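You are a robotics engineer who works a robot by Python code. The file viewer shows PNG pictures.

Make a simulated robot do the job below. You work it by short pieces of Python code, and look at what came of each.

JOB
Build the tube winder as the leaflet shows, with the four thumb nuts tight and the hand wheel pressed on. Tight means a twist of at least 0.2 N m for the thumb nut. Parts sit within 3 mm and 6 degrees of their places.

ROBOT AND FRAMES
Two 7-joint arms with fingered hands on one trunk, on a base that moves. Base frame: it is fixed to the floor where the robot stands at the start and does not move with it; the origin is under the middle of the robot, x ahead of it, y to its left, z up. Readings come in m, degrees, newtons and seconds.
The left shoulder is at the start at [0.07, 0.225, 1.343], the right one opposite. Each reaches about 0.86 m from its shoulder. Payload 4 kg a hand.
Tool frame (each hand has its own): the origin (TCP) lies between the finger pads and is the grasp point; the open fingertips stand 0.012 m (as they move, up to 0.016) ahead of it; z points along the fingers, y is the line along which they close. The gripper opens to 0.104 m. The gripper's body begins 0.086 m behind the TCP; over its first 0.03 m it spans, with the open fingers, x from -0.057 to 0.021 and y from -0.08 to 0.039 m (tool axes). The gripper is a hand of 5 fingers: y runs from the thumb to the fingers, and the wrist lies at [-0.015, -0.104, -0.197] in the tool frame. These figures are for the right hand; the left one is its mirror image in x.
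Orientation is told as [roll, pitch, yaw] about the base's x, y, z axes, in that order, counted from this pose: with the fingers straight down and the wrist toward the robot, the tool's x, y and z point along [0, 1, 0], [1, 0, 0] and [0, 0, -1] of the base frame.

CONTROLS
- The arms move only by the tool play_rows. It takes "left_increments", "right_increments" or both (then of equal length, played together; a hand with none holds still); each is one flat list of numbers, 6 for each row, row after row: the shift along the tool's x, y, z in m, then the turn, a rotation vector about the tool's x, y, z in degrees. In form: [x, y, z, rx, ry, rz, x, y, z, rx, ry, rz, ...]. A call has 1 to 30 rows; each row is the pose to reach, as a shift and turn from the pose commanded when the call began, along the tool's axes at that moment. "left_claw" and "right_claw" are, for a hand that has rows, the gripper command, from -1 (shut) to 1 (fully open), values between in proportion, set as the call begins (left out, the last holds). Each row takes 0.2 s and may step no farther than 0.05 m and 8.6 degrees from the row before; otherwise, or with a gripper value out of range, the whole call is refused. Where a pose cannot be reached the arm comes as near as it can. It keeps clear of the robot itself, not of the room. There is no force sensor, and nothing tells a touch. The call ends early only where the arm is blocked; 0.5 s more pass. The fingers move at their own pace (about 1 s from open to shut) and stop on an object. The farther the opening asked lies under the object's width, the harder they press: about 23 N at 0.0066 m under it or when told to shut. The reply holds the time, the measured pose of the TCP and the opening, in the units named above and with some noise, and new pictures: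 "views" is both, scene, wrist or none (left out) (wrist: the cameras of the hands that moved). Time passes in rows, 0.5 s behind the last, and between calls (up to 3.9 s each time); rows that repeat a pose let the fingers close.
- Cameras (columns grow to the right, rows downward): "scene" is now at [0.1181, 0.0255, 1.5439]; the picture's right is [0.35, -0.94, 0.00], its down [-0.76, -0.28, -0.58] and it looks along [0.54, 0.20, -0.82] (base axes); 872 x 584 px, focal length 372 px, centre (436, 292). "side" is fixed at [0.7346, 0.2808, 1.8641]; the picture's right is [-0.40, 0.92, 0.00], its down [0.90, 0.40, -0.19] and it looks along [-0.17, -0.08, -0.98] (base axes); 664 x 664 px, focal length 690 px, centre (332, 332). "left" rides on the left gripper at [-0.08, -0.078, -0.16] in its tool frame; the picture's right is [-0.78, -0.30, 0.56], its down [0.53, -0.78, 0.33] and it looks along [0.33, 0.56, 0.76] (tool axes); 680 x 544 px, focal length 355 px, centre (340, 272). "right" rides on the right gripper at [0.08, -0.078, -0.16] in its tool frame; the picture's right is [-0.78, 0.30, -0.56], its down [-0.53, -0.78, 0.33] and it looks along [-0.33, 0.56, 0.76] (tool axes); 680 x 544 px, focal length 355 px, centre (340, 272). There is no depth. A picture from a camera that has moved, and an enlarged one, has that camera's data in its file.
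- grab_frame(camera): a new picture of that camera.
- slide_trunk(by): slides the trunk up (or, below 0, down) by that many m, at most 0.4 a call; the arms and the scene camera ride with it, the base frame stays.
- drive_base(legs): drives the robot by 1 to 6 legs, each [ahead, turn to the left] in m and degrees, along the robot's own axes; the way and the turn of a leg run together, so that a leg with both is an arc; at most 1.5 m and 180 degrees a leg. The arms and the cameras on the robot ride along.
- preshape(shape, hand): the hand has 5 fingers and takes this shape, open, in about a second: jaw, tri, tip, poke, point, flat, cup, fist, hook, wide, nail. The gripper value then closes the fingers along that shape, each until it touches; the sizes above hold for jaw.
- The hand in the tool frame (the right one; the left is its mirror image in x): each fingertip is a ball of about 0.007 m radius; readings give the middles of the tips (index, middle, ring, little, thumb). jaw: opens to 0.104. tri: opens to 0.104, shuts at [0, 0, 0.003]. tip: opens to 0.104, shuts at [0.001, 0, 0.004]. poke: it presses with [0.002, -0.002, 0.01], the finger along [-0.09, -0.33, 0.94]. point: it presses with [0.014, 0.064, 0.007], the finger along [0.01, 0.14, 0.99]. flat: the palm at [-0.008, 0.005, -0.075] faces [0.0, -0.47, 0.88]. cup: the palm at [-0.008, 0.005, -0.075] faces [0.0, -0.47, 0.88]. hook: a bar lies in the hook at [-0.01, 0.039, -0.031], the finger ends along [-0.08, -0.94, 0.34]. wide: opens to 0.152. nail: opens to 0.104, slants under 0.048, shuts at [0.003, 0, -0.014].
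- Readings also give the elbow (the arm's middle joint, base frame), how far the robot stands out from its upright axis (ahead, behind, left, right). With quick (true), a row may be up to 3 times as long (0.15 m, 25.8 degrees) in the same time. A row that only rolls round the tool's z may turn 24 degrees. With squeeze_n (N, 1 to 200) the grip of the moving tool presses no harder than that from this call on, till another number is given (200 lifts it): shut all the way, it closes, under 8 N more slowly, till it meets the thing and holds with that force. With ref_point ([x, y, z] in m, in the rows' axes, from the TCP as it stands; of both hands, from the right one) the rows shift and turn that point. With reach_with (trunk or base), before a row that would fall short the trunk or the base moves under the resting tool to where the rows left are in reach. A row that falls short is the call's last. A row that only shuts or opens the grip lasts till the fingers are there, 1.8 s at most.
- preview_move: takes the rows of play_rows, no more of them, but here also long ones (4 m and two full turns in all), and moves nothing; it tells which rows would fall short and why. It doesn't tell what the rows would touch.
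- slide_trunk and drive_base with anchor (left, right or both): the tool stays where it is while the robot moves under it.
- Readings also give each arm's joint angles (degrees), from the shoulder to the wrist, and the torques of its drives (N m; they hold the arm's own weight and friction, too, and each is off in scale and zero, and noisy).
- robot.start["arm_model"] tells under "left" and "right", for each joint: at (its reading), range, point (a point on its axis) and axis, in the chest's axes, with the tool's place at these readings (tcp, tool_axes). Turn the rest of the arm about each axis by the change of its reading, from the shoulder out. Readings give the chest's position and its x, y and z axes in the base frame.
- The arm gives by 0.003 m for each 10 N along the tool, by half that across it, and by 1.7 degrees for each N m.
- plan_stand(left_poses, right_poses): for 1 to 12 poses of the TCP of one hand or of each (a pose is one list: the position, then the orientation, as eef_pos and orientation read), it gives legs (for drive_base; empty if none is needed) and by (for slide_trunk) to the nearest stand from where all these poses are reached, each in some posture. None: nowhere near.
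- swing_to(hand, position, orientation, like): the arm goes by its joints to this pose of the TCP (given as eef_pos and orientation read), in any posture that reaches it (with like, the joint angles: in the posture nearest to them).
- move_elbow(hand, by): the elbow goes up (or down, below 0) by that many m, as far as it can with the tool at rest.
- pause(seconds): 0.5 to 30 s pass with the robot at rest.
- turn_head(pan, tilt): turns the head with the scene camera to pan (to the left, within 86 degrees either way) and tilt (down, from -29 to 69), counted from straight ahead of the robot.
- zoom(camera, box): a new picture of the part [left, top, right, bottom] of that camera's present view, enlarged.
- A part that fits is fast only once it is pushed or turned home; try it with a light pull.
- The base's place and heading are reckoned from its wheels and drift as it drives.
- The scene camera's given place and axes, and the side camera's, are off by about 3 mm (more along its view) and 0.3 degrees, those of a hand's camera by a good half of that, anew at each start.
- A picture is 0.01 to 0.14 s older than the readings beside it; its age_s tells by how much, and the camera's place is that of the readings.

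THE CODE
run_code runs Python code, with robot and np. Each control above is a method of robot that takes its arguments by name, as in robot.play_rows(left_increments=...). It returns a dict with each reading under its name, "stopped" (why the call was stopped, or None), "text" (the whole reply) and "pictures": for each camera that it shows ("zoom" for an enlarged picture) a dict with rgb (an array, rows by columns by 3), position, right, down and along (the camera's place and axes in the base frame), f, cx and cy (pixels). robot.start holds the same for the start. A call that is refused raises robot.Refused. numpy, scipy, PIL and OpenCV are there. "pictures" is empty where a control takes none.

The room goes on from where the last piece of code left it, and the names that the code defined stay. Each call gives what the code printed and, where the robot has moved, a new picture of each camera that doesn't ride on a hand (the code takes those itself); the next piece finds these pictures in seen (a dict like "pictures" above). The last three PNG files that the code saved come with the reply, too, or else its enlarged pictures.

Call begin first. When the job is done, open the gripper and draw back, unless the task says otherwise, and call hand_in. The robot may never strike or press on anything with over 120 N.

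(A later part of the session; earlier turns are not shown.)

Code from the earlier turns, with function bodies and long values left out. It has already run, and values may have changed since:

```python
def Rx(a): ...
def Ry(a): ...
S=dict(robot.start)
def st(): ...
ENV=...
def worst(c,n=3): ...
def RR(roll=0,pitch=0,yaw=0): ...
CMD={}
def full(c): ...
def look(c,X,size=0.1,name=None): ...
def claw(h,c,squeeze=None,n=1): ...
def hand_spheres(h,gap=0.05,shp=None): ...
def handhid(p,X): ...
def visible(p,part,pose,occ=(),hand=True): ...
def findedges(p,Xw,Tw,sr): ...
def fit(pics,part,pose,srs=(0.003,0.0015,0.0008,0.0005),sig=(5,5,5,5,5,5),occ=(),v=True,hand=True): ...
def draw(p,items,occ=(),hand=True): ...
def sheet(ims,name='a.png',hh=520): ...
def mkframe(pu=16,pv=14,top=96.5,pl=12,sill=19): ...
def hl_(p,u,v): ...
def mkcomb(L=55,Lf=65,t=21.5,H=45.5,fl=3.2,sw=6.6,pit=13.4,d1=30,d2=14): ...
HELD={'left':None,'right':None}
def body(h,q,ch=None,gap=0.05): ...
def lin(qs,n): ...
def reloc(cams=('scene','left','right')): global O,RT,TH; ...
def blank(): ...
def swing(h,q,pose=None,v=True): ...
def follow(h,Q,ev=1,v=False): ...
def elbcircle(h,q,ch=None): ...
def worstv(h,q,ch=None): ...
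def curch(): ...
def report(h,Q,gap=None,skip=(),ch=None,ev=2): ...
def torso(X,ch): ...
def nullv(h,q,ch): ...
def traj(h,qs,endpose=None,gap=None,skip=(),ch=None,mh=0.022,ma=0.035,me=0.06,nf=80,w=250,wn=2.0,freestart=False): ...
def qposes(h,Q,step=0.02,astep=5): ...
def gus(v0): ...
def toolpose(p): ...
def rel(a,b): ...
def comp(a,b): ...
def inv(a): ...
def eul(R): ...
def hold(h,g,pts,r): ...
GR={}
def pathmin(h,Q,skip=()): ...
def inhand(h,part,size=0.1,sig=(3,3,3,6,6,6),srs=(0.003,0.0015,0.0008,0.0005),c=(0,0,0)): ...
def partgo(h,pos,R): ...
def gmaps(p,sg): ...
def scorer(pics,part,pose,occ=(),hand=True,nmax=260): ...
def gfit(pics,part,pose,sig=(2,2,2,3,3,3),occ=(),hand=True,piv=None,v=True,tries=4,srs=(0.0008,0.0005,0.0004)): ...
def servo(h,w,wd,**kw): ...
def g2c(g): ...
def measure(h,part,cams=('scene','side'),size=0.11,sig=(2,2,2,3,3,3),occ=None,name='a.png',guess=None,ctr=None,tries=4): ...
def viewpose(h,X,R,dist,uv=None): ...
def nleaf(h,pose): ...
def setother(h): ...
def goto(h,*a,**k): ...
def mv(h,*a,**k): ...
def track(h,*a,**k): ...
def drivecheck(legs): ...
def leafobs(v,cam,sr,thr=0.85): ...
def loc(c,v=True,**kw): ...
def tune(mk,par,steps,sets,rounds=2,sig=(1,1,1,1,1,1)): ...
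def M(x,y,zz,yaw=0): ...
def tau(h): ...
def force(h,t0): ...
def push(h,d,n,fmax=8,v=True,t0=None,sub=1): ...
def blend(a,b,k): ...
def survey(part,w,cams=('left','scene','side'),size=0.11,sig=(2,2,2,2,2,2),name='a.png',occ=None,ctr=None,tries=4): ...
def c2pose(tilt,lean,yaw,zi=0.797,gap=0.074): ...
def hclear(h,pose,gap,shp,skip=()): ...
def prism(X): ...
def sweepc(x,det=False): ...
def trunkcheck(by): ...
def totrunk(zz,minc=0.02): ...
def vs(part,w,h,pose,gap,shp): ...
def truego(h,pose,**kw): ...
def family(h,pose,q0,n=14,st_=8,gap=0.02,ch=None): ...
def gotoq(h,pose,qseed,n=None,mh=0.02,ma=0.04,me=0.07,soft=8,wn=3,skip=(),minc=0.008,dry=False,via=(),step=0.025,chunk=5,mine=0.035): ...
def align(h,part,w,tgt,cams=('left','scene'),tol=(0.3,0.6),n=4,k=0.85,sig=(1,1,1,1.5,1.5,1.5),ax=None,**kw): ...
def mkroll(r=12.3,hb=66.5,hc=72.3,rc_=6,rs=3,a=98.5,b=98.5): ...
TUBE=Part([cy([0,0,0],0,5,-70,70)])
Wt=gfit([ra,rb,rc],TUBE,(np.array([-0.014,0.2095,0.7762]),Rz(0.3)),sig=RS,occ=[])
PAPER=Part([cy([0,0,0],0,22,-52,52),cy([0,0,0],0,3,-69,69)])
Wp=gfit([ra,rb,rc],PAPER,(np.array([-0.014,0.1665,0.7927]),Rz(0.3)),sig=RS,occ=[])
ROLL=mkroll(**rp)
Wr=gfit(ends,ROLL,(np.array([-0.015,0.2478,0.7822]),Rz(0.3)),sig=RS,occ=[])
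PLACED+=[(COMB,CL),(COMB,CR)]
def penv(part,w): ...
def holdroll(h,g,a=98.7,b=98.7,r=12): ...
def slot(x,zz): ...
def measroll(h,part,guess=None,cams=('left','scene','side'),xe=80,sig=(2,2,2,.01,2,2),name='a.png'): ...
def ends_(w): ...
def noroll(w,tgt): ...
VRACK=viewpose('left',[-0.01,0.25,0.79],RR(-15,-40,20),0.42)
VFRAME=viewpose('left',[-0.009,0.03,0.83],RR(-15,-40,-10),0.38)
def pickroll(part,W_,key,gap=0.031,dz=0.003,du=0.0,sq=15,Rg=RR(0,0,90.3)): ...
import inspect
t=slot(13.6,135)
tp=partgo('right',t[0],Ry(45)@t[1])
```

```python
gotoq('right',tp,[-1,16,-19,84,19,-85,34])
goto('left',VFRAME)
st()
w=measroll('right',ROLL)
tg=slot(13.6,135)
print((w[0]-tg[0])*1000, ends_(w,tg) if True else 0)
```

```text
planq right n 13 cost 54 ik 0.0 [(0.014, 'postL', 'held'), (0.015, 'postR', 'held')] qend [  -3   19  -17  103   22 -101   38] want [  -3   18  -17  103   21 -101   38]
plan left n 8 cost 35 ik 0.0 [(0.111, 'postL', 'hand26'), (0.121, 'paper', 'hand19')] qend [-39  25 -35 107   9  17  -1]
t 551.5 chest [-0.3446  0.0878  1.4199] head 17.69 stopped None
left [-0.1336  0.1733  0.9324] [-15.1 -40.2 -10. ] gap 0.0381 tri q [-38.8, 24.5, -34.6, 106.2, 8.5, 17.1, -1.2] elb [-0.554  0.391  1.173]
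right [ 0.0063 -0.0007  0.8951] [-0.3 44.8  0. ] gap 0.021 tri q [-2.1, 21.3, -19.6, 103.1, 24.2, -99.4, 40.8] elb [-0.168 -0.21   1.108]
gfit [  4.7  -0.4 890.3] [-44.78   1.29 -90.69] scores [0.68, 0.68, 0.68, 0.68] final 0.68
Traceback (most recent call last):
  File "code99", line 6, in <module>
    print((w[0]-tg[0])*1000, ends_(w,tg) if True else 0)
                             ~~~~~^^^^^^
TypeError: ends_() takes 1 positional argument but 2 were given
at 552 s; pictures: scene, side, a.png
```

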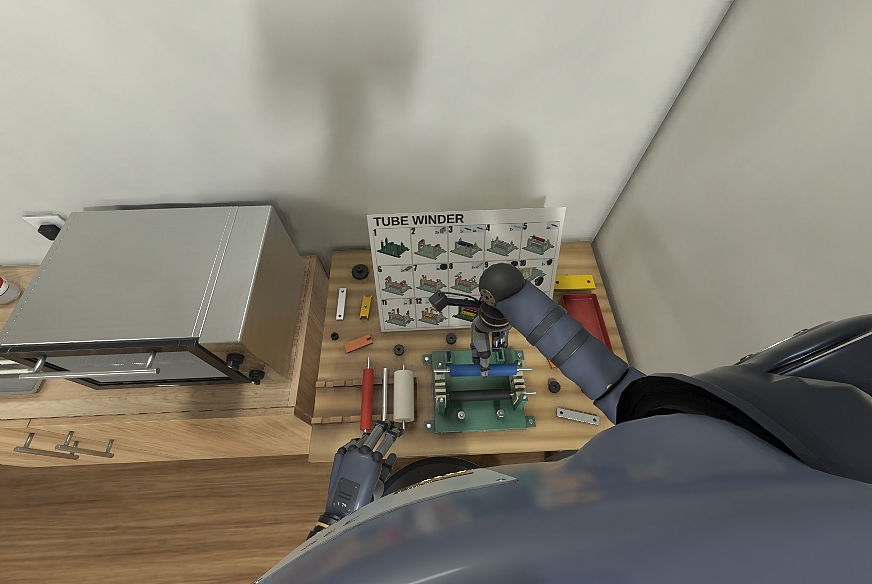

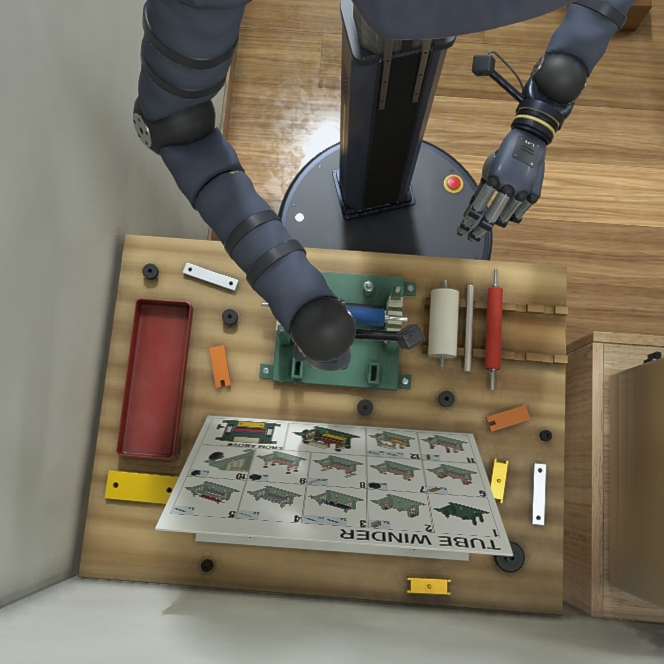

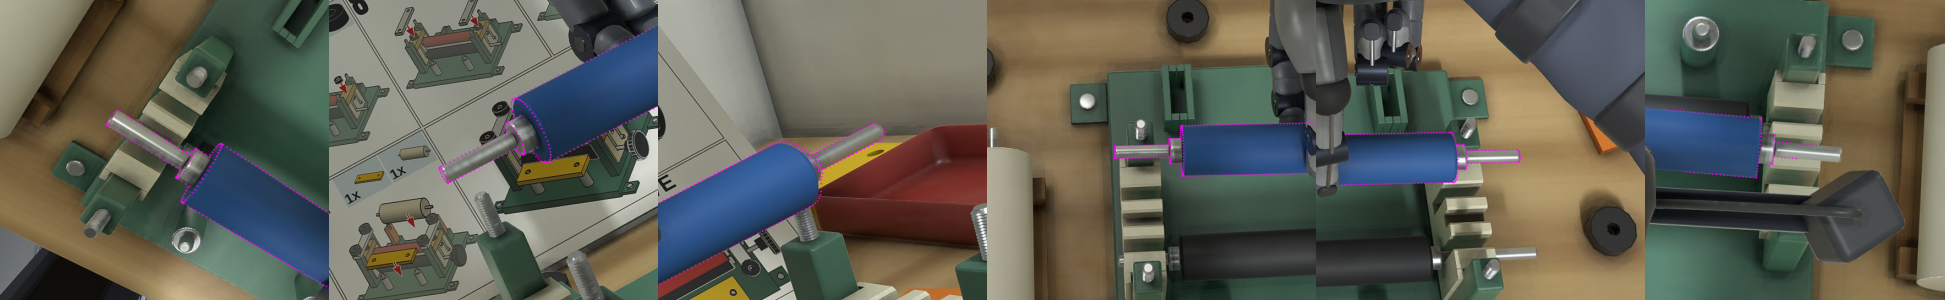

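```python
tg=slot(13.6,100)
servo('right',w,noroll(w,tg),v=False)
tg=slot(13.6,81.5)
w=comp(toolpose(full('right')),GR['right'])
w=measroll('right',ROLL,name=None); print(ends_(w))
servo('right',w,noroll(w,tg),v=False)
w=measroll('right',ROLL); print(ends_(w)); print(ends_(tg))
```

```text
gfit [  4.5   1.1 858.2] [-44.96  -0.22 -89.71] scores [0.67, 0.67, 0.67, 0.67] final 0.67
[array([13. , 84.5, 99.8]), array([ 13.1,   0.5, 100.2]), array([ 13.1, -83.5, 100.5])]
gfit [  4.4   1.3 838.9] [-45.03   0.38 -90.21] scores [0.7, 0.7, 0.7, 0.7] final 0.69
[array([13.6, 84.6, 81.4]), array([13. ,  0.6, 80.9]), array([ 12.3, -83.3,  80.3])]
[array([13.5, 84.2, 81.5]), array([13.2,  0.2, 81.5]), array([ 12.9, -83.8,  81.5])]
at 554 s; pictures: scene, side, a.png
```

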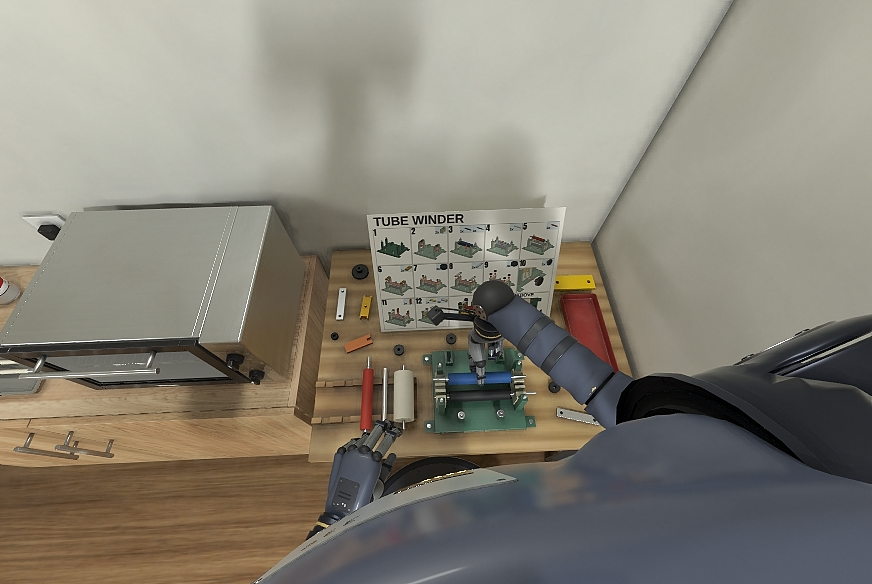

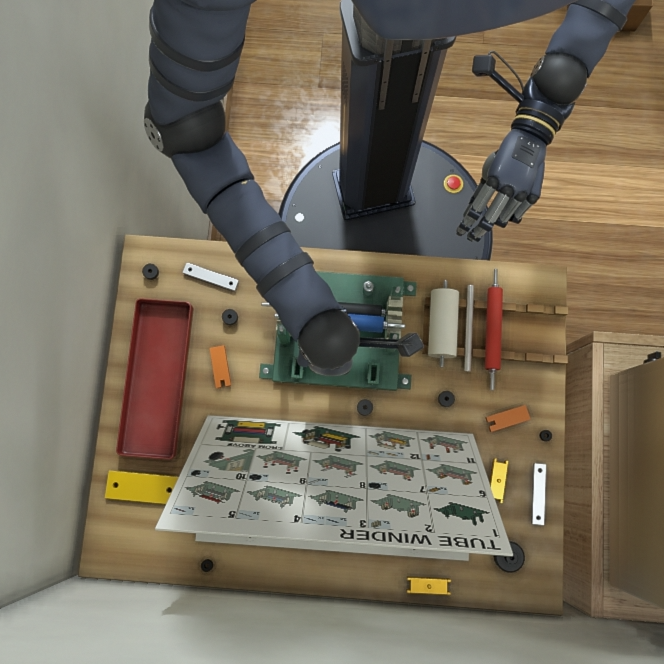

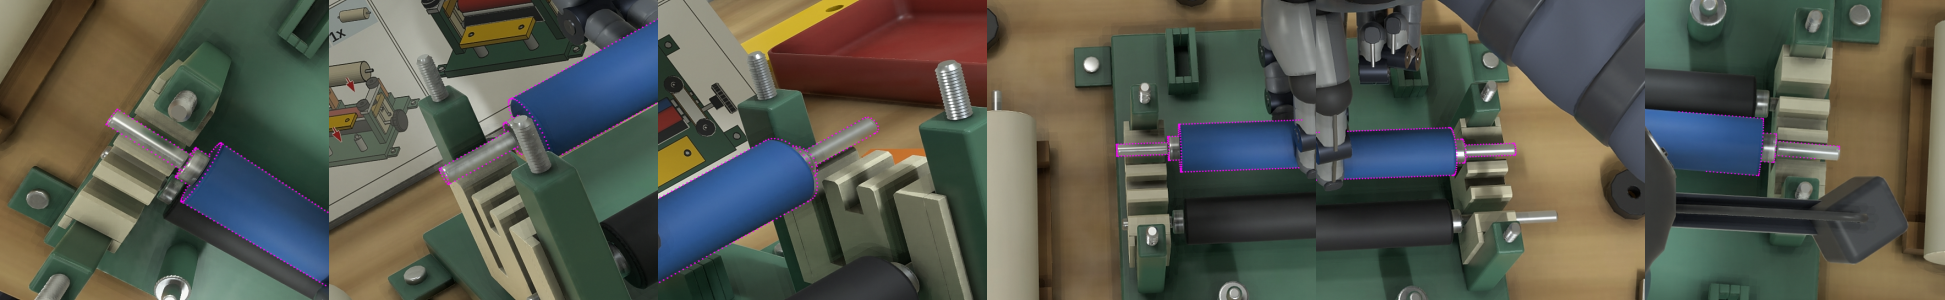

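```python
g=blend(w,noroll(w,tg),0.6); servo('right',w,g,v=False)
w=measroll('right',ROLL,name=None); print(ends_(w))
print(push('right',[0,0,-0.016],8,fmax=7))
w=measroll('right',ROLL); print(ends_(w))
```

```text
gfit [  5.    0.7 839.5] [-45.04  -0.13 -90.2 ] scores [0.71, 0.71, 0.7, 0.7] final 0.7
[array([14.3, 84.1, 81.2]), array([13.6,  0.1, 81.4]), array([ 13. , -83.9,  81.6])]
2.0 [-0.0, 0.0, 0.0] [0.9, -0.7, -0.3]
4.0 [-0.5, -0.4, 0.1] [-0.5, 0.4, -0.9]
6.0 [-0.4, -0.3, -0.0] [1.3, -0.2, -0.8]
8.0 [0.0, 0.2, 0.2] [1.1, 1.2, -0.5]
10.0 [-0.4, -0.3, -0.1] [-0.2, 0.6, -0.3]
12.0 [0.2, 0.1, -0.0] [-0.8, 0.7, -0.4]
14.0 [0.5, 0.2, 0.1] [0.4, 0.5, -1.1]
16.0 [-0.6, -0.6, 0.1] [-0.9, 1.2, -0.2]
True
gfit [  4.6   1.8 824.6] [-45.08  -2.37 -89.51] scores [0.73, 0.73, 0.73, 0.73] final 0.72
[array([12.8, 85.1, 63. ]), array([13.1,  1.2, 66.5]), array([ 13.5, -82.8,  70. ])]
at 560 s; pictures: scene, side, a.png
```

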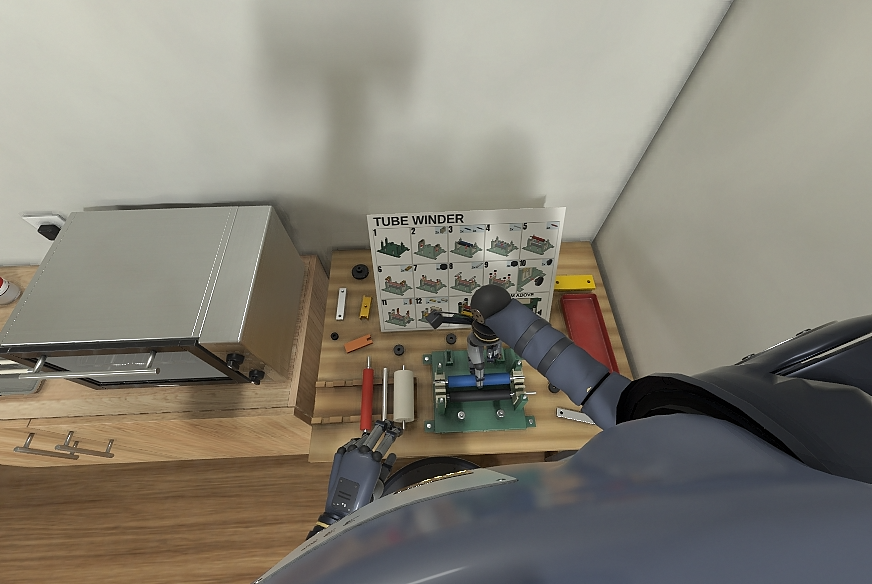

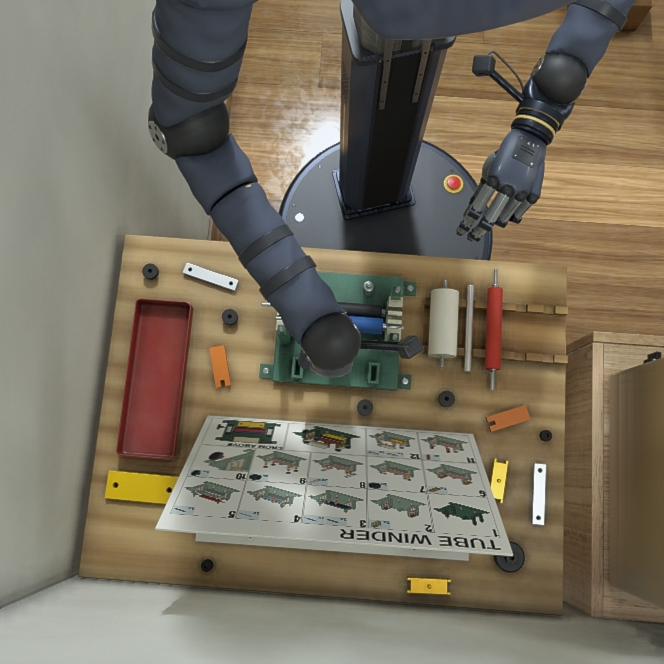

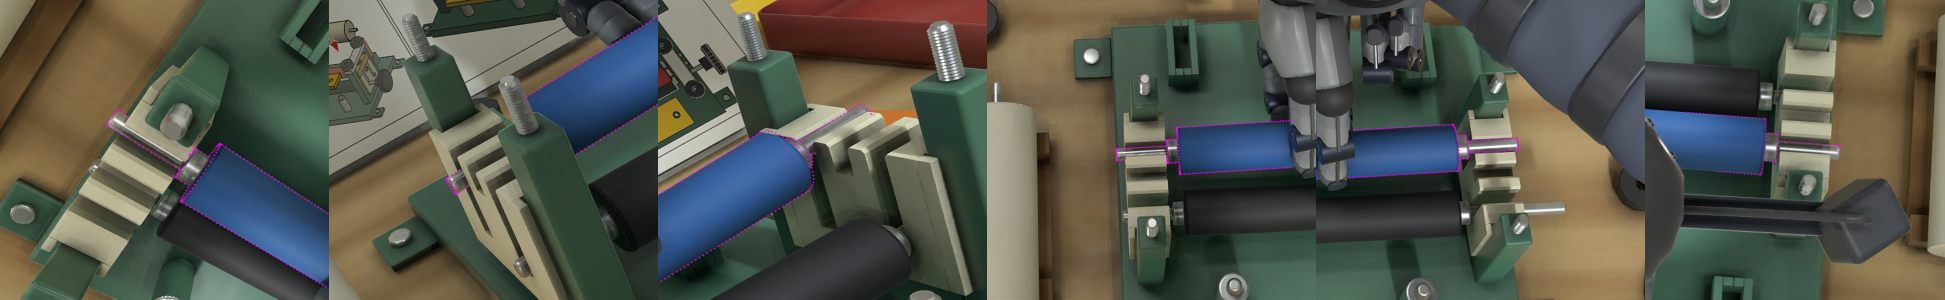

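```python
X=M(13.3,-76,70)[0]
ps=[look('scene',X,0.05),look('left',X,0.05),look('right',M(13.3,76,64)[0],0.05),look('scene',M(13.3,76,64)[0],0.05)]
sheet([p['rgb'] for p in ps],'a.png',hh=480) if False else None
try:
    sheet([draw(p,[]) for p in ps],'a.png',hh=480)
except Exception as e: print(e)
```

```text
at 560 s; pictures: none, as the robot has not moved
```

View a.png

```text
The path a.png is not an absolute path, it should start with `/`. Maybe you meant /a.png?
```

```python
from PIL import Image
import cv2, os
print(os.getcwd(), [ (p['rgb'].shape) for p in ps])
def raw(ps,name='b.png',hh=480):
    ims=[np.asarray(Image.fromarray(np.ascontiguousarray(p['rgb'] if isinstance(p,dict) else p).astype(np.uint8)).resize((int(hh*(p['rgb'] if isinstance(p,dict) else p).shape[1]/(p['rgb'] if isinstance(p,dict) else p).shape[0]),hh),Image.LANCZOS)) for p in ps]
    Image.fromarray(np.hstack(ims)).save(name)
raw(ps)
```

```text
/workdir/runs/start0 [(584, 872, 3), (544, 680, 3), (544, 680, 3), (584, 872, 3)]
at 560 s; pictures: none, as the robot has not moved
```

View /workdir/runs/start0/b.png

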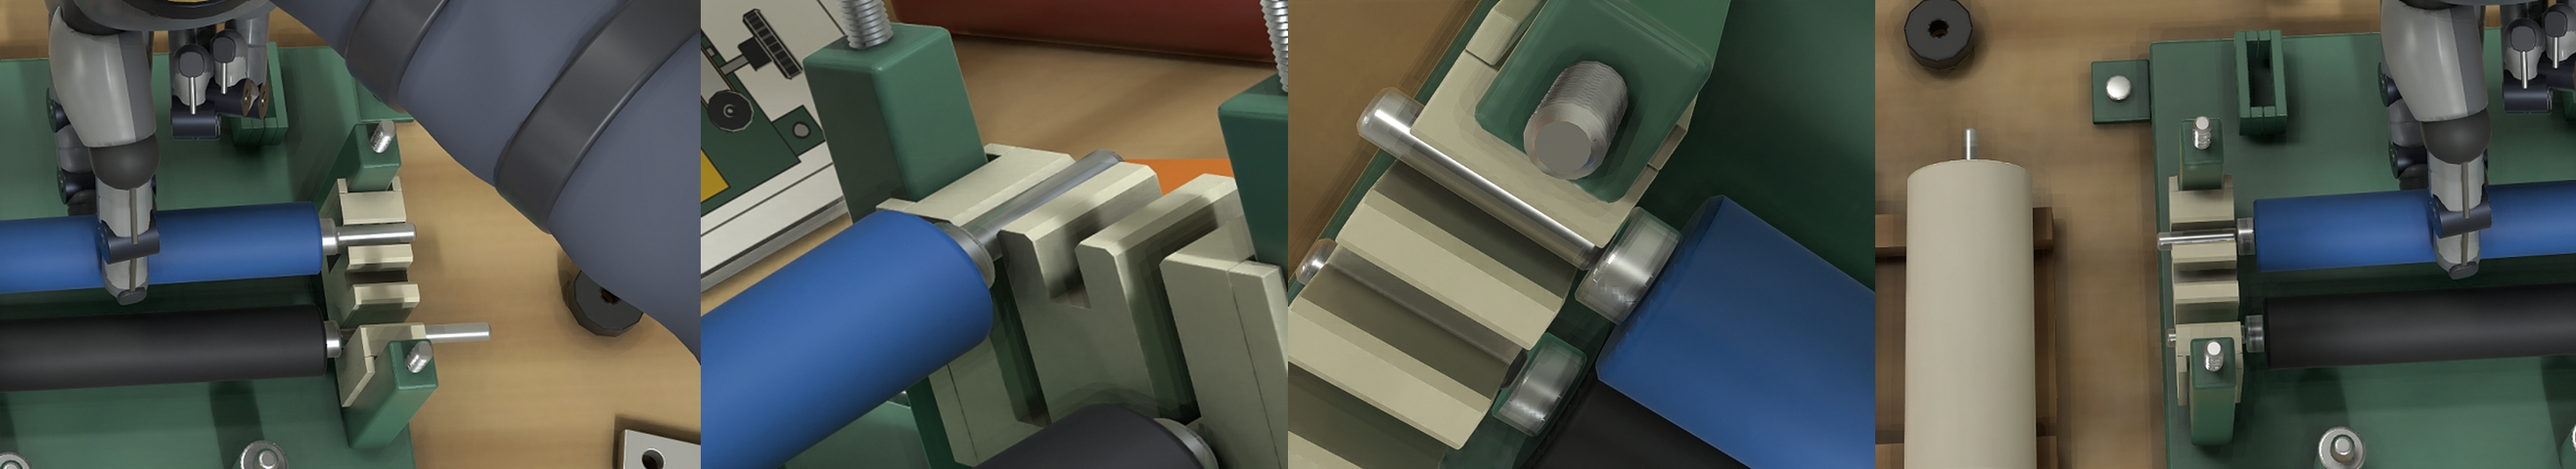

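```python
tg=slot(13.6,64)
g=blend(w,noroll(w,tg),0.8); servo('right',w,g,v=False,astep=0.7)
w=measroll('right',ROLL,name=None); print(ends_(w))
print(push('right',[0,0,-0.010],5,fmax=7))
w=measroll('right',ROLL); print(ends_(w))
```

```text
gfit [  4.7   0.7 822.1] [-44.99   0.01 -89.55] scores [0.73, 0.73, 0.73, 0.73] final 0.73
[array([13. , 84.1, 64. ]), array([13.3,  0.1, 64. ]), array([ 13.6, -83.9,  64. ])]
2.0 [-0.0, 0.0, 0.0] [-0.2, -0.2, -0.8]
4.0 [0.3, 0.1, -0.4] [0.3, 0.1, 0.6]
6.0 [0.2, -0.1, -0.2] [0.3, -0.5, 1.5]
8.0 [0.4, 0.1, -0.3] [-0.1, -0.0, -0.3]
10.0 [0.0, -0.2, 0.0] [0.7, 0.8, -0.2]
True
gfit [  4.6   0.7 812.8] [-44.94   1.14 -89.57] scores [0.74, 0.74, 0.74, 0.74] final 0.73
[array([12.9, 84.1, 56.5]), array([13.2,  0.1, 54.8]), array([ 13.5, -83.9,  53.1])]
at 563 s; pictures: scene, side, a.png
```

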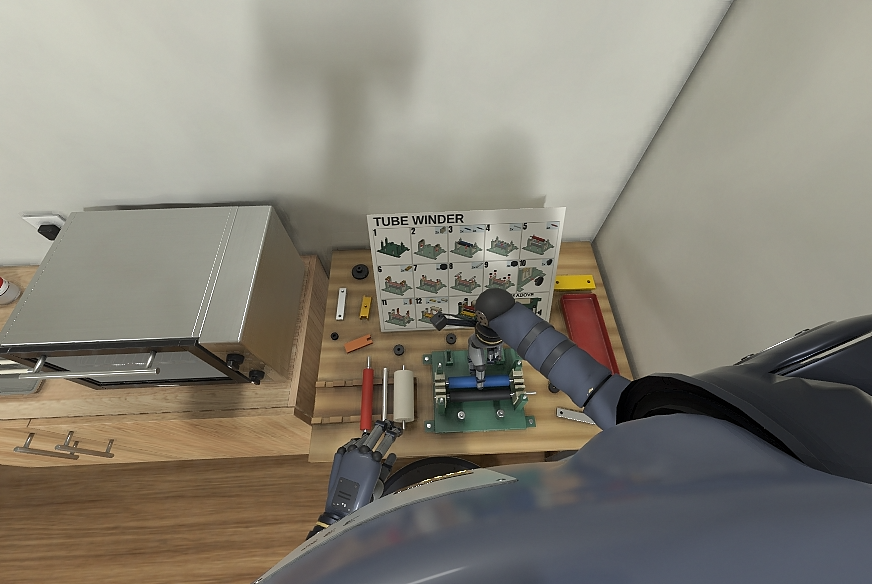

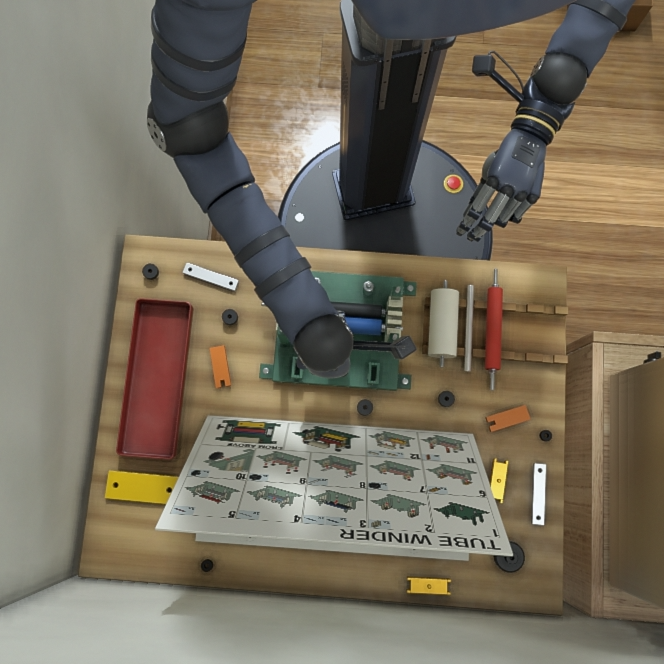

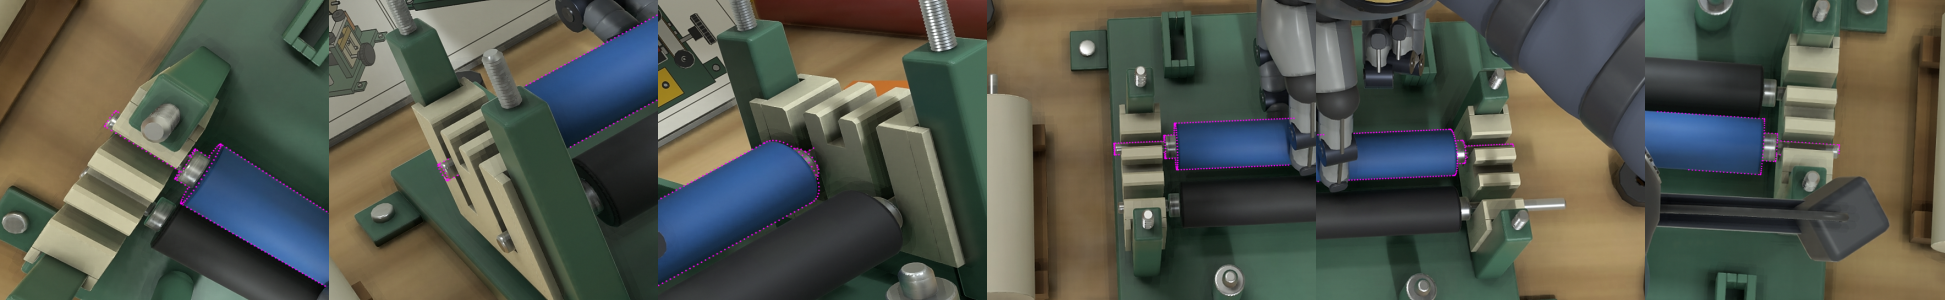

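```python
tg=slot(13.6,52)
g=blend(w,noroll(w,tg),0.8); servo('right',w,g,v=False,astep=0.7)
print(push('right',[0,0,-0.011],7,fmax=6))
w=measroll('right',ROLL); print(ends_(w))
print(S['right_fingertips'])
```

```text
1.6 [-0.0, 0.0, 0.0] [-0.6, 0.2, -0.2]
3.1 [-0.1, -0.1, 0.2] [-0.5, 0.8, 0.0]
4.7 [0.0, -0.1, 0.1] [-0.6, 0.3, 0.8]
6.3 [0.1, 0.1, -0.0] [0.7, -0.4, -0.2]
7.9 [0.0, -0.1, -0.1] [0.4, -0.4, -1.6]
9.4 [1.1, 0.4, 1.8] [-0.4, 0.4, 0.1]
11.0 [0.7, 0.2, 3.2] [-0.3, 0.3, 1.5]
True
gfit [  4.7   0.7 801. ] [-45.12   0.44 -89.52] scores [0.73, 0.73, 0.73, 0.73] final 0.73
[array([12.9, 84.1, 43.6]), array([13.3,  0.1, 43. ]), array([ 13.7, -83.9,  42.3])]
[[0.0085, 0.0169, 0.0037], [-0.0084, 0.018, 0.0035], [-0.0243, -0.0037, -0.0659], [-0.0368, -0.0049, -0.0705], [0.0005, -0.0154, 0.0017]]
at 567 s; pictures: scene, side, a.png
```

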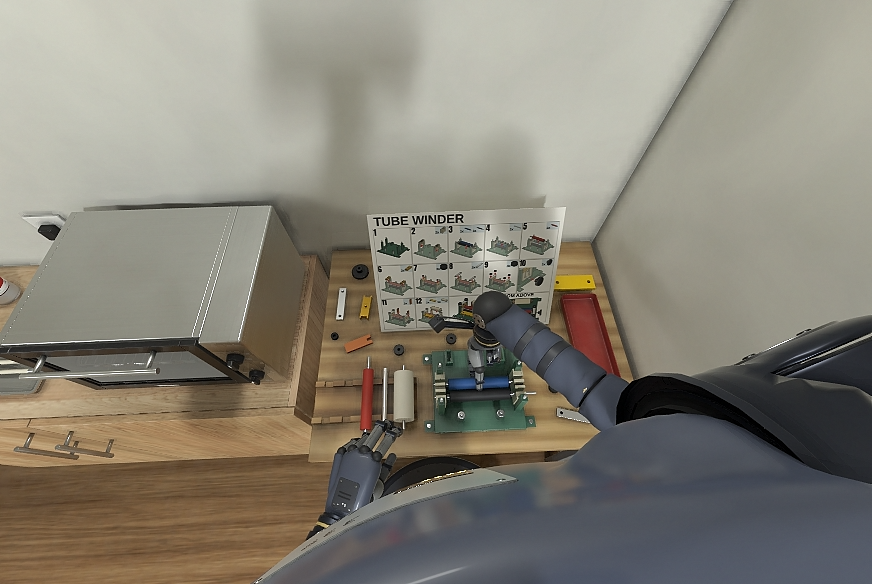

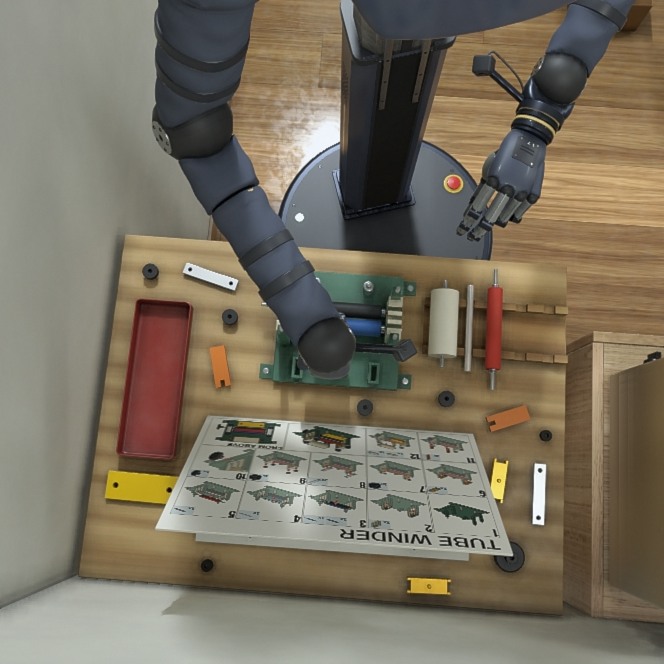

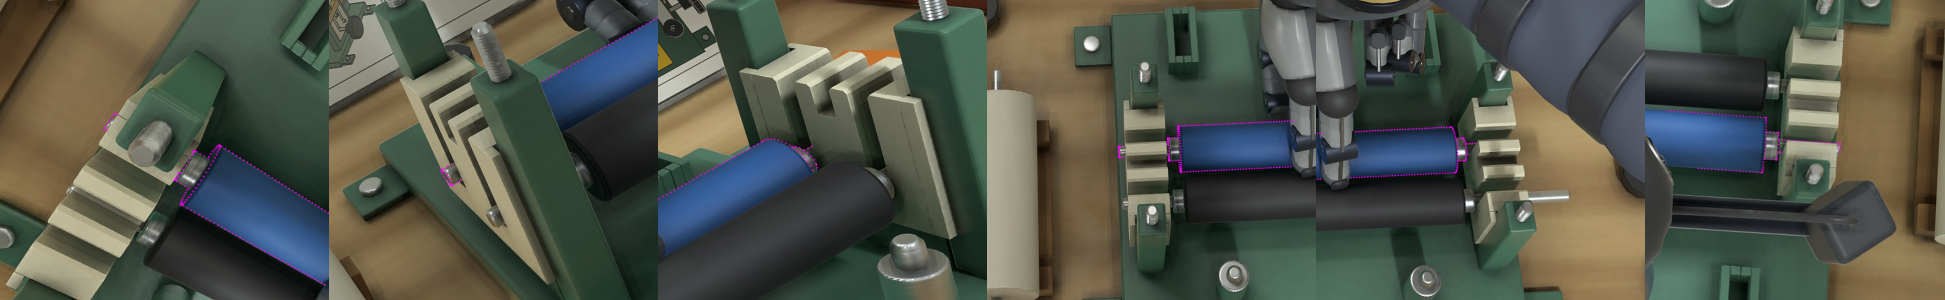

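```python
mv('right',d=[0.0003,0,0.0006],free=False,check=False,v=False)
print(claw('right',g2c(0.032),n=4))
HELD.pop('right',None) if isinstance(HELD,dict) and False else None
print(HELD.keys(), type(HELD['right']))
R=CMD['right'][1]
print(push('right',-R[:,2]*0.03,6,fmax=6))
mv('right',d=[0.0,0,0.06],free=False,check=False,v=False)
WBl=survey(ROLL,slot(13.6,41.4),cams=('left','scene','side','right'),sig=(1,1,1,1,.01,1),size=0.22)
print(ends_(WBl))
print(HELD['left'] if 'left' in HELD else None)
```

```text
0.0328
dict_keys(['left', 'right']) <class 'tuple'>
5.0 [-0.0, 0.0, 0.0] [0.9, 0.9, 0.0]
10.0 [-0.7, 1.2, -1.2] [1.1, 0.8, -0.4]
15.0 [-0.7, 1.5, -1.6] [0.8, 0.4, 1.0]
20.0 [-0.9, 1.6, -1.7] [0.4, 1.0, -0.4]
25.0 [-1.2, 1.5, -1.0] [-0.1, 0.2, -0.1]
30.0 [-1.0, 1.4, -1.1] [0.8, 0.6, 0.7]
True
gfit [  3.6   0.9 799.2] [  0.     0.13 -89.71] scores [0.73, 0.73, 0.73, 0.73] final 0.72
[array([12.1, 84.3, 41.4]), array([12.1,  0.3, 41.2]), array([ 12.2, -83.7,  41. ])]
None
at 574 s; pictures: scene, side
```

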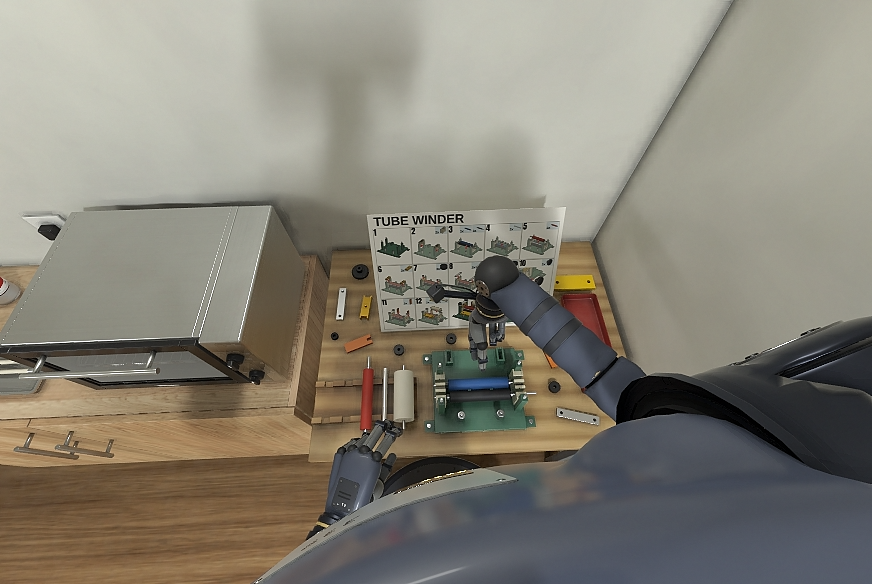

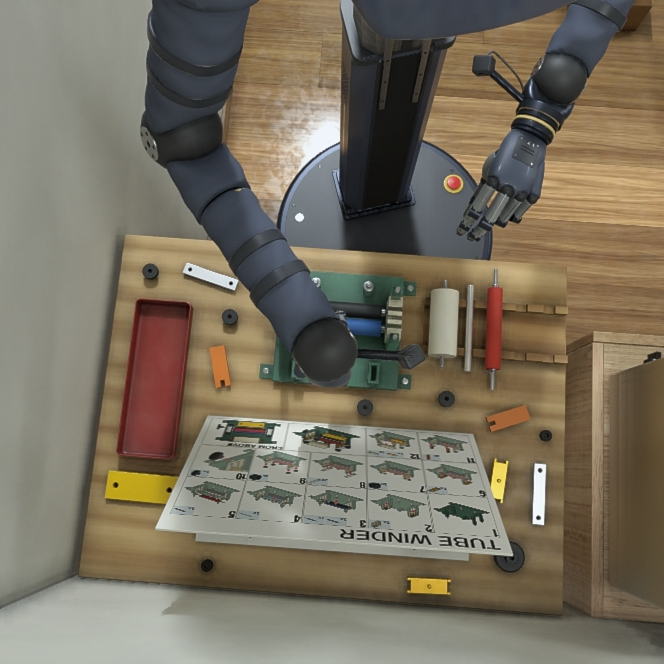

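```python
HELD['right']=None
PLACED.append((ROLL,WBl)); ENV['blue']=penv(ROLL,WBl)
_sheet=sheet
def sheet(ims,name='a.png',hh=400):
    ims=[(p['rgb'] if isinstance(p,dict) else np.asarray(p)) for p in ims]
    n=len(ims);rows=[ims] if n<=4 else [ims[:(n+1)//2],ims[(n+1)//2:]]
    out=[]
    for r in rows:
        W_=sum(i.shape[1]/i.shape[0] for i in r);h=int(min(max(hh,400),1980/W_))
        out.append(np.hstack([np.asarray(Image.fromarray(np.ascontiguousarray(i).astype(np.uint8)).resize((int(h*i.shape[1]/i.shape[0]),h),Image.LANCZOS)) for i in r]))
    Wm=max(o.shape[1] for o in out);Image.fromarray(np.vstack([np.pad(o,((0,0),(0,Wm-o.shape[1]),(0,0))) for o in out])).save(name)
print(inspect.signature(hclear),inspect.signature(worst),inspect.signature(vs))
print(Wt[0],Wp[0],Wr[0])
f=ENV.pop('tube')
for du in (0,0.03,0.055,0.062):
  for tilt in (0,-8,-15,-22):
    R=Rx(tilt)@RR(0,0,90.3); gp=Wt[0]+[du,0,0]-R[:,2]*0.005
    print(du,tilt,R[:,2].round(2),worst(hclear('right',(gp,R),0.016,'tri',('other',)),3))
ENV['tube']=f
blank()
```

```text
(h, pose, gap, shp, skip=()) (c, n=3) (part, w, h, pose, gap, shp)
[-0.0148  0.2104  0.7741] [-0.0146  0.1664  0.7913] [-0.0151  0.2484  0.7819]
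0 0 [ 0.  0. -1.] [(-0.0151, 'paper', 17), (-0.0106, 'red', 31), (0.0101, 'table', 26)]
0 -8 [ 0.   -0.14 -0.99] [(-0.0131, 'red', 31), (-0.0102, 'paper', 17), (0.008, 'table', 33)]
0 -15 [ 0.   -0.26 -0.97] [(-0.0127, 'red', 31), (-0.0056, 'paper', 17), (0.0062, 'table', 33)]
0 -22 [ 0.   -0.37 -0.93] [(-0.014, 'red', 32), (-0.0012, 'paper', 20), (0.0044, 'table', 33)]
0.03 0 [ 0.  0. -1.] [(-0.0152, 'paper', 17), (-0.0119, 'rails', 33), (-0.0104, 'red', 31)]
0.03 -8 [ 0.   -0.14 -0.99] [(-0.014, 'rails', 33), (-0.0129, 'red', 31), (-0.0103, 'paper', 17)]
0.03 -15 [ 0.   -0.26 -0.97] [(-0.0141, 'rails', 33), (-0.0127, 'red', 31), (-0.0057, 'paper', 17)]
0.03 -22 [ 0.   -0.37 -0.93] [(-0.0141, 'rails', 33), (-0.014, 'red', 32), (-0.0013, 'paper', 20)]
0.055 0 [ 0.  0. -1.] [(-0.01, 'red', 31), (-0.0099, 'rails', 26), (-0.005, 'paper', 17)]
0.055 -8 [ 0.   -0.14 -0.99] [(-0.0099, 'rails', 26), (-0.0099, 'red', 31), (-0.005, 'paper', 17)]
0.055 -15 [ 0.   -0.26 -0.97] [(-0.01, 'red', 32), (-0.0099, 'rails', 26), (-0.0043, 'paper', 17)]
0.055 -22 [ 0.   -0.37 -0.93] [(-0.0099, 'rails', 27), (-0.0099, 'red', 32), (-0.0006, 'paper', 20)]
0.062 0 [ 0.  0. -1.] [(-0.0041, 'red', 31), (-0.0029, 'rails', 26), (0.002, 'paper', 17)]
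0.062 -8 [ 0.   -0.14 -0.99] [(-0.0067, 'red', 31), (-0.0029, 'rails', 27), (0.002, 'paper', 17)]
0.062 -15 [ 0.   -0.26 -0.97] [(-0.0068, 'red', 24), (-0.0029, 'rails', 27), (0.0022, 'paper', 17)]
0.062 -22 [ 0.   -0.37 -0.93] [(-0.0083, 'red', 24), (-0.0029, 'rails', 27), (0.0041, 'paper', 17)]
at 574 s; pictures: a.png
```

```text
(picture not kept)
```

```python
X=Wt[0]
ps=[look('scene',X,0.22),look('side',X,0.22),look('left',X,0.22)]
sheet([draw(p,[(TUBE,Wt),(ROLL,Wr),(PAPER,Wp)]) for p in ps],'a.png',hh=600)
ENV['red']=penv(ROLL,Wr);ENV['paper']=penv(PAPER,Wp)
f=ENV.pop('tube')
for du in (0,0.055,0.062):
  for tilt in (0,-8,-15,-22):
    R=Rx(tilt)@RR(0,0,90.3); gp=Wt[0]+[du,0,0]-R[:,2]*0.005
    print(du,tilt,R[:,2].round(2),worst(hclear('right',(gp,R),0.016,'tri',('other',)),3))
ENV['tube']=f
import pprint
P_=hand_spheres('right',0.016,'tri') if len(inspect.signature(hand_spheres).parameters)>=3 else None
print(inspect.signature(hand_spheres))
print(np.c_[np.arange(len(P_[0])),(P_[0]*1000).round(0),(P_[1]*1000).round(0)])
```

```text
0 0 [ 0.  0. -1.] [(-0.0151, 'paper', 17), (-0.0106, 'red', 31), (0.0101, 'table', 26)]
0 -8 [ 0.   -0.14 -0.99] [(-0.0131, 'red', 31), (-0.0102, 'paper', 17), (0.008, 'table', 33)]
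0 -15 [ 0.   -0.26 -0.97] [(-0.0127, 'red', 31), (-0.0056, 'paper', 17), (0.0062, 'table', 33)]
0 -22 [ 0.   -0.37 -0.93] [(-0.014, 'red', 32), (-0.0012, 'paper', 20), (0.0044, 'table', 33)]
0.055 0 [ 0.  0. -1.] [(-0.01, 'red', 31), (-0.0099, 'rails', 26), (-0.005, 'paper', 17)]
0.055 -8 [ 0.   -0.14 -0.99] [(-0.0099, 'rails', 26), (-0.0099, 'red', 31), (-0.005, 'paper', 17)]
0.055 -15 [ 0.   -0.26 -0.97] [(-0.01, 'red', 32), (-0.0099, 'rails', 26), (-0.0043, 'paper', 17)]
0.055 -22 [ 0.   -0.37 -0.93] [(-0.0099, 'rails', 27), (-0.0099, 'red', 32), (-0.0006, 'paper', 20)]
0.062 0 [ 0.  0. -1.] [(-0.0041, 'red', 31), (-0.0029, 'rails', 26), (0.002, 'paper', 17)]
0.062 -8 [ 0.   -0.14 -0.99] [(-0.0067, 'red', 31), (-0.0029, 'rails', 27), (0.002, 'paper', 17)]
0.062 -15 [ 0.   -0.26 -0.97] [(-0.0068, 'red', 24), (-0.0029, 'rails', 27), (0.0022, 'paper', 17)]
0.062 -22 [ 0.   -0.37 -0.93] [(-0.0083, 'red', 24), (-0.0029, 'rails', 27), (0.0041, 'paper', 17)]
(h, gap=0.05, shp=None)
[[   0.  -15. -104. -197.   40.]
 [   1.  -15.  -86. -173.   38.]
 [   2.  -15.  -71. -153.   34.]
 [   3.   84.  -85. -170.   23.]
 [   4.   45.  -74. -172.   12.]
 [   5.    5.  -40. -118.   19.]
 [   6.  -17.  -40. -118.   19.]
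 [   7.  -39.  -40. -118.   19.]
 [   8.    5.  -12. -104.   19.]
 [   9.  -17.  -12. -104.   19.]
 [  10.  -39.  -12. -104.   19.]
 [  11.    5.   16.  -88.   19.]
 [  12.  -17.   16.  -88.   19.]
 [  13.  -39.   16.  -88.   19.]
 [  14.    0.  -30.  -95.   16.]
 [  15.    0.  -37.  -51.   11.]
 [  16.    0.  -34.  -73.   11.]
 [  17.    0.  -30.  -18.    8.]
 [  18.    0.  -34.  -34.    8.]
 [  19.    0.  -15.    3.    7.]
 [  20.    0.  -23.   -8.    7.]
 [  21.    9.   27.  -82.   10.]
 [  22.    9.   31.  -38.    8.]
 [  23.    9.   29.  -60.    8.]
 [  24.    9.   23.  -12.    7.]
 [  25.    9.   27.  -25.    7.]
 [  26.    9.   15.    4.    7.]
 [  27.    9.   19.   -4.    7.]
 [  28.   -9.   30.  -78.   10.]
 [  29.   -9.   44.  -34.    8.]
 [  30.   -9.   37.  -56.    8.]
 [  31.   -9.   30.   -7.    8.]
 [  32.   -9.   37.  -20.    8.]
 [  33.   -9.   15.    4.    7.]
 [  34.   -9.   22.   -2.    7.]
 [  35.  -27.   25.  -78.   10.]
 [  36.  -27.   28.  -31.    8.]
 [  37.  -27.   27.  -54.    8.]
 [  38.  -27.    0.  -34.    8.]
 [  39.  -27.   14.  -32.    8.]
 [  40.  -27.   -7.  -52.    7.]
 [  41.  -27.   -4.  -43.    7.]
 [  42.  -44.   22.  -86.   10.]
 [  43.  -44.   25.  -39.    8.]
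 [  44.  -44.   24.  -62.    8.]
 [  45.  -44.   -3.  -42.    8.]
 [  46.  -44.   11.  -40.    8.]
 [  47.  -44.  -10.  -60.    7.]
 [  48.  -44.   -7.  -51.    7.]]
at 574 s; pictures: a.png
```

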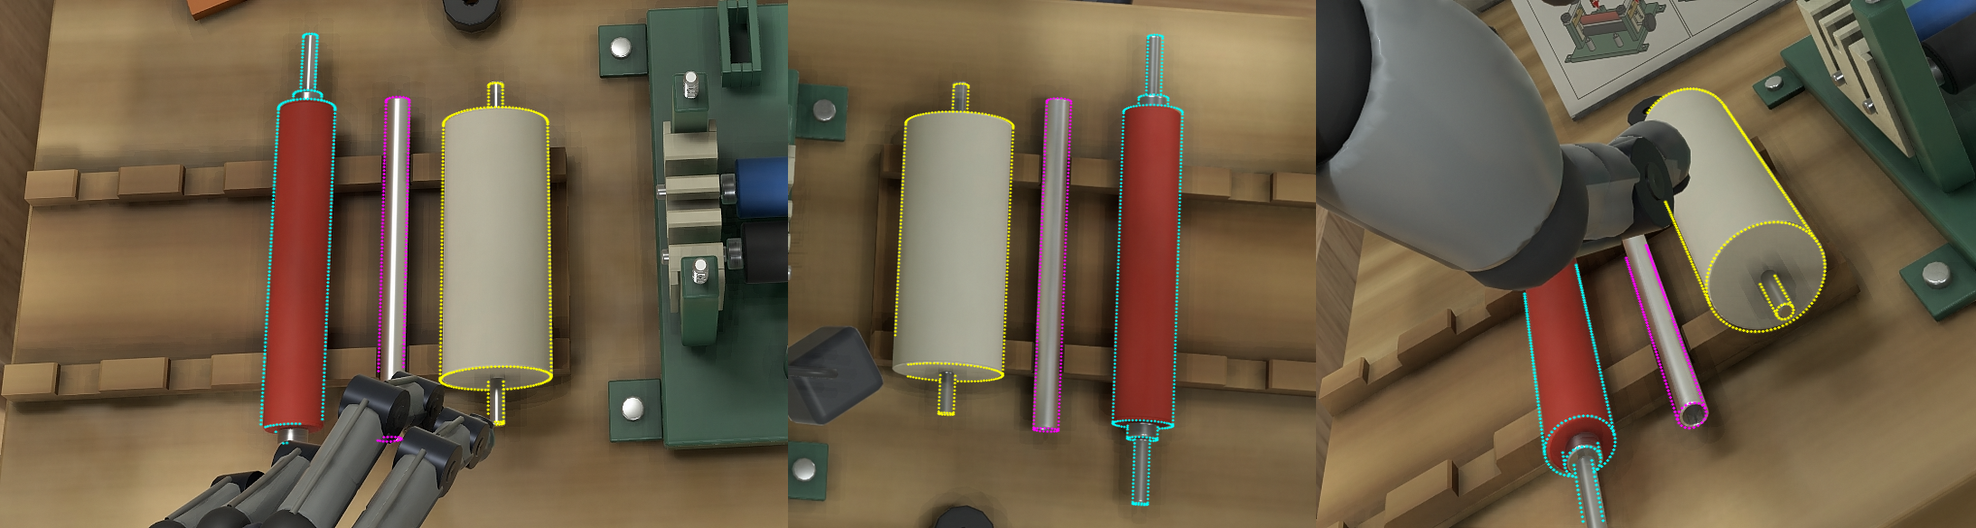

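```python
for k,v in list(globals().items()):
    if k[0]=='W' and isinstance(v,tuple) and len(v)==2 and getattr(v[1],'shape',None)==(3,3): print(k,v[0],eul(v[1]))
f=ENV.pop('tube');fr=ENV.pop('red');ENV['red']=penv(ROLL,(Wr[0]+[0,0.07,0],Wr[1]))
for shp in ('tri','jaw'):
  for tilt in (-22,-26,-30,-34):
    R=Rx(tilt)@RR(0,0,90.3); gp=Wt[0]-R[:,2]*0.005
    print(shp,tilt,worst(hclear('right',(gp,R),0.015,shp,('other',)),4))
ENV['tube']=f;ENV['red']=fr
blank()
```

```text
Wb [-0.0153  0.2933  0.7821] [0.   0.49 0.37]
Wr [-0.0151  0.2484  0.7819] [0.   0.49 0.32]
Wk [-0.0154  0.3383  0.7824] [0.   0.28 0.33]
Wt [-0.0148  0.2104  0.7741] [0.   0.18 0.25]
Wp [-0.0146  0.1664  0.7913] [0.   0.17 0.28]
WK [-0.0224 -0.0001  0.7995] [  0.14   0.17 -89.45]
WBl [0.0036 0.0009 0.7992] [  0.     0.13 -89.71]
tri -22 [(-0.0008, 'paper', 20), (0.0046, 'table', 33), (0.0097, 'rails', 36), (0.0344, 'red', 29)]
tri -26 [(0.0008, 'paper', 20), (0.0036, 'table', 33), (0.007, 'rails', 36), (0.0325, 'red', 29)]
tri -30 [(0.0024, 'paper', 20), (0.0027, 'table', 33), (0.0043, 'rails', 36), (0.031, 'red', 29)]
tri -34 [(0.0016, 'rails', 36), (0.0017, 'table', 31), (0.0041, 'paper', 20), (0.0288, 'red', 30)]
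jaw -22 [(-0.0031, 'rails', 38), (-0.0008, 'paper', 20), (0.0046, 'table', 33), (0.0344, 'red', 29)]
jaw -26 [(-0.0041, 'rails', 47), (0.0008, 'paper', 20), (0.0036, 'table', 33), (0.0325, 'red', 29)]
jaw -30 [(-0.0053, 'rails', 47), (0.0024, 'paper', 20), (0.0027, 'table', 33), (0.0309, 'red', 43)]
jaw -34 [(-0.0066, 'rails', 45), (0.0017, 'table', 31), (0.0041, 'paper', 20), (0.0279, 'red', 43)]
at 574 s; pictures: a.png
```

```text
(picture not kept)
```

```python
goto('left',VRACK)
print(claw('right',g2c(0.031),n=2))
pickroll(ROLL,Wr,'red')
holdroll('right',GR['right'])
st()
w=measroll('right',ROLL,cams=('left','scene'))
print(w[0],eul(w[1]))
```

```text
plan left n 8 cost 34 ik 0.0 [(0.114, 'postL', 'hand26'), (0.122, 'paper', 'hand19')] qend [-58  16 -14 100  18  39  -4]
0.0315
[(0.0053, 'tube', 19), (0.0159, 'table', 26), (0.0162, 'rails', 33)]
plan right n 13 cost 24 ik 0.0 [(0.053, 'postL', 'hand26'), (0.054, 'red', 'hand26')] qend [ 13  14 -56  87  35 -49 -27]
true-cmd [-0.5  1.5  0.5] [ 0.15 -0.22 -0.16]
gfit [-14.9 247.4 781.6] [0.   0.46 0.43] scores [0.67, 0.67, 0.67, 0.67] final 0.66
hand rel [-0.6679  1.2103 31.8218]
0.0205 [[0.0086, 0.0169, 0.0034], [-0.0086, 0.0175, 0.0037], [-0.0253, -0.0066, -0.0613], [-0.0355, -0.0082, -0.0677], [-0.0006, -0.0157, 0.0024]]
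t 592.1 chest [-0.3445  0.088   1.4204] head 17.69 stopped None
left [-0.2242  0.3098  0.9109] [-15.1 -40.1  19.9] gap 0.0381 tri q [-57.7, 16.7, -14.4, 100.1, 19.3, 39.5, -4.6] elb [-0.619  0.33   1.234]
right [-0.0128  0.245   0.8159] [ 0.  -0.1 90. ] gap 0.0201 tri q [13.3, 13.0, -56.8, 78.8, 37.5, -42.3, -31.3] elb [-0.111 -0.135  1.106]
gfit [-11.9 246.1 810.7] [ 0.14 -0.87 -0.61] scores [0.68, 0.68, 0.68, 0.68] final 0.67
[-0.0119  0.2461  0.8107] [ 0.14 -0.87 -0.61]
at 592 s; pictures: scene, side, a.png
```

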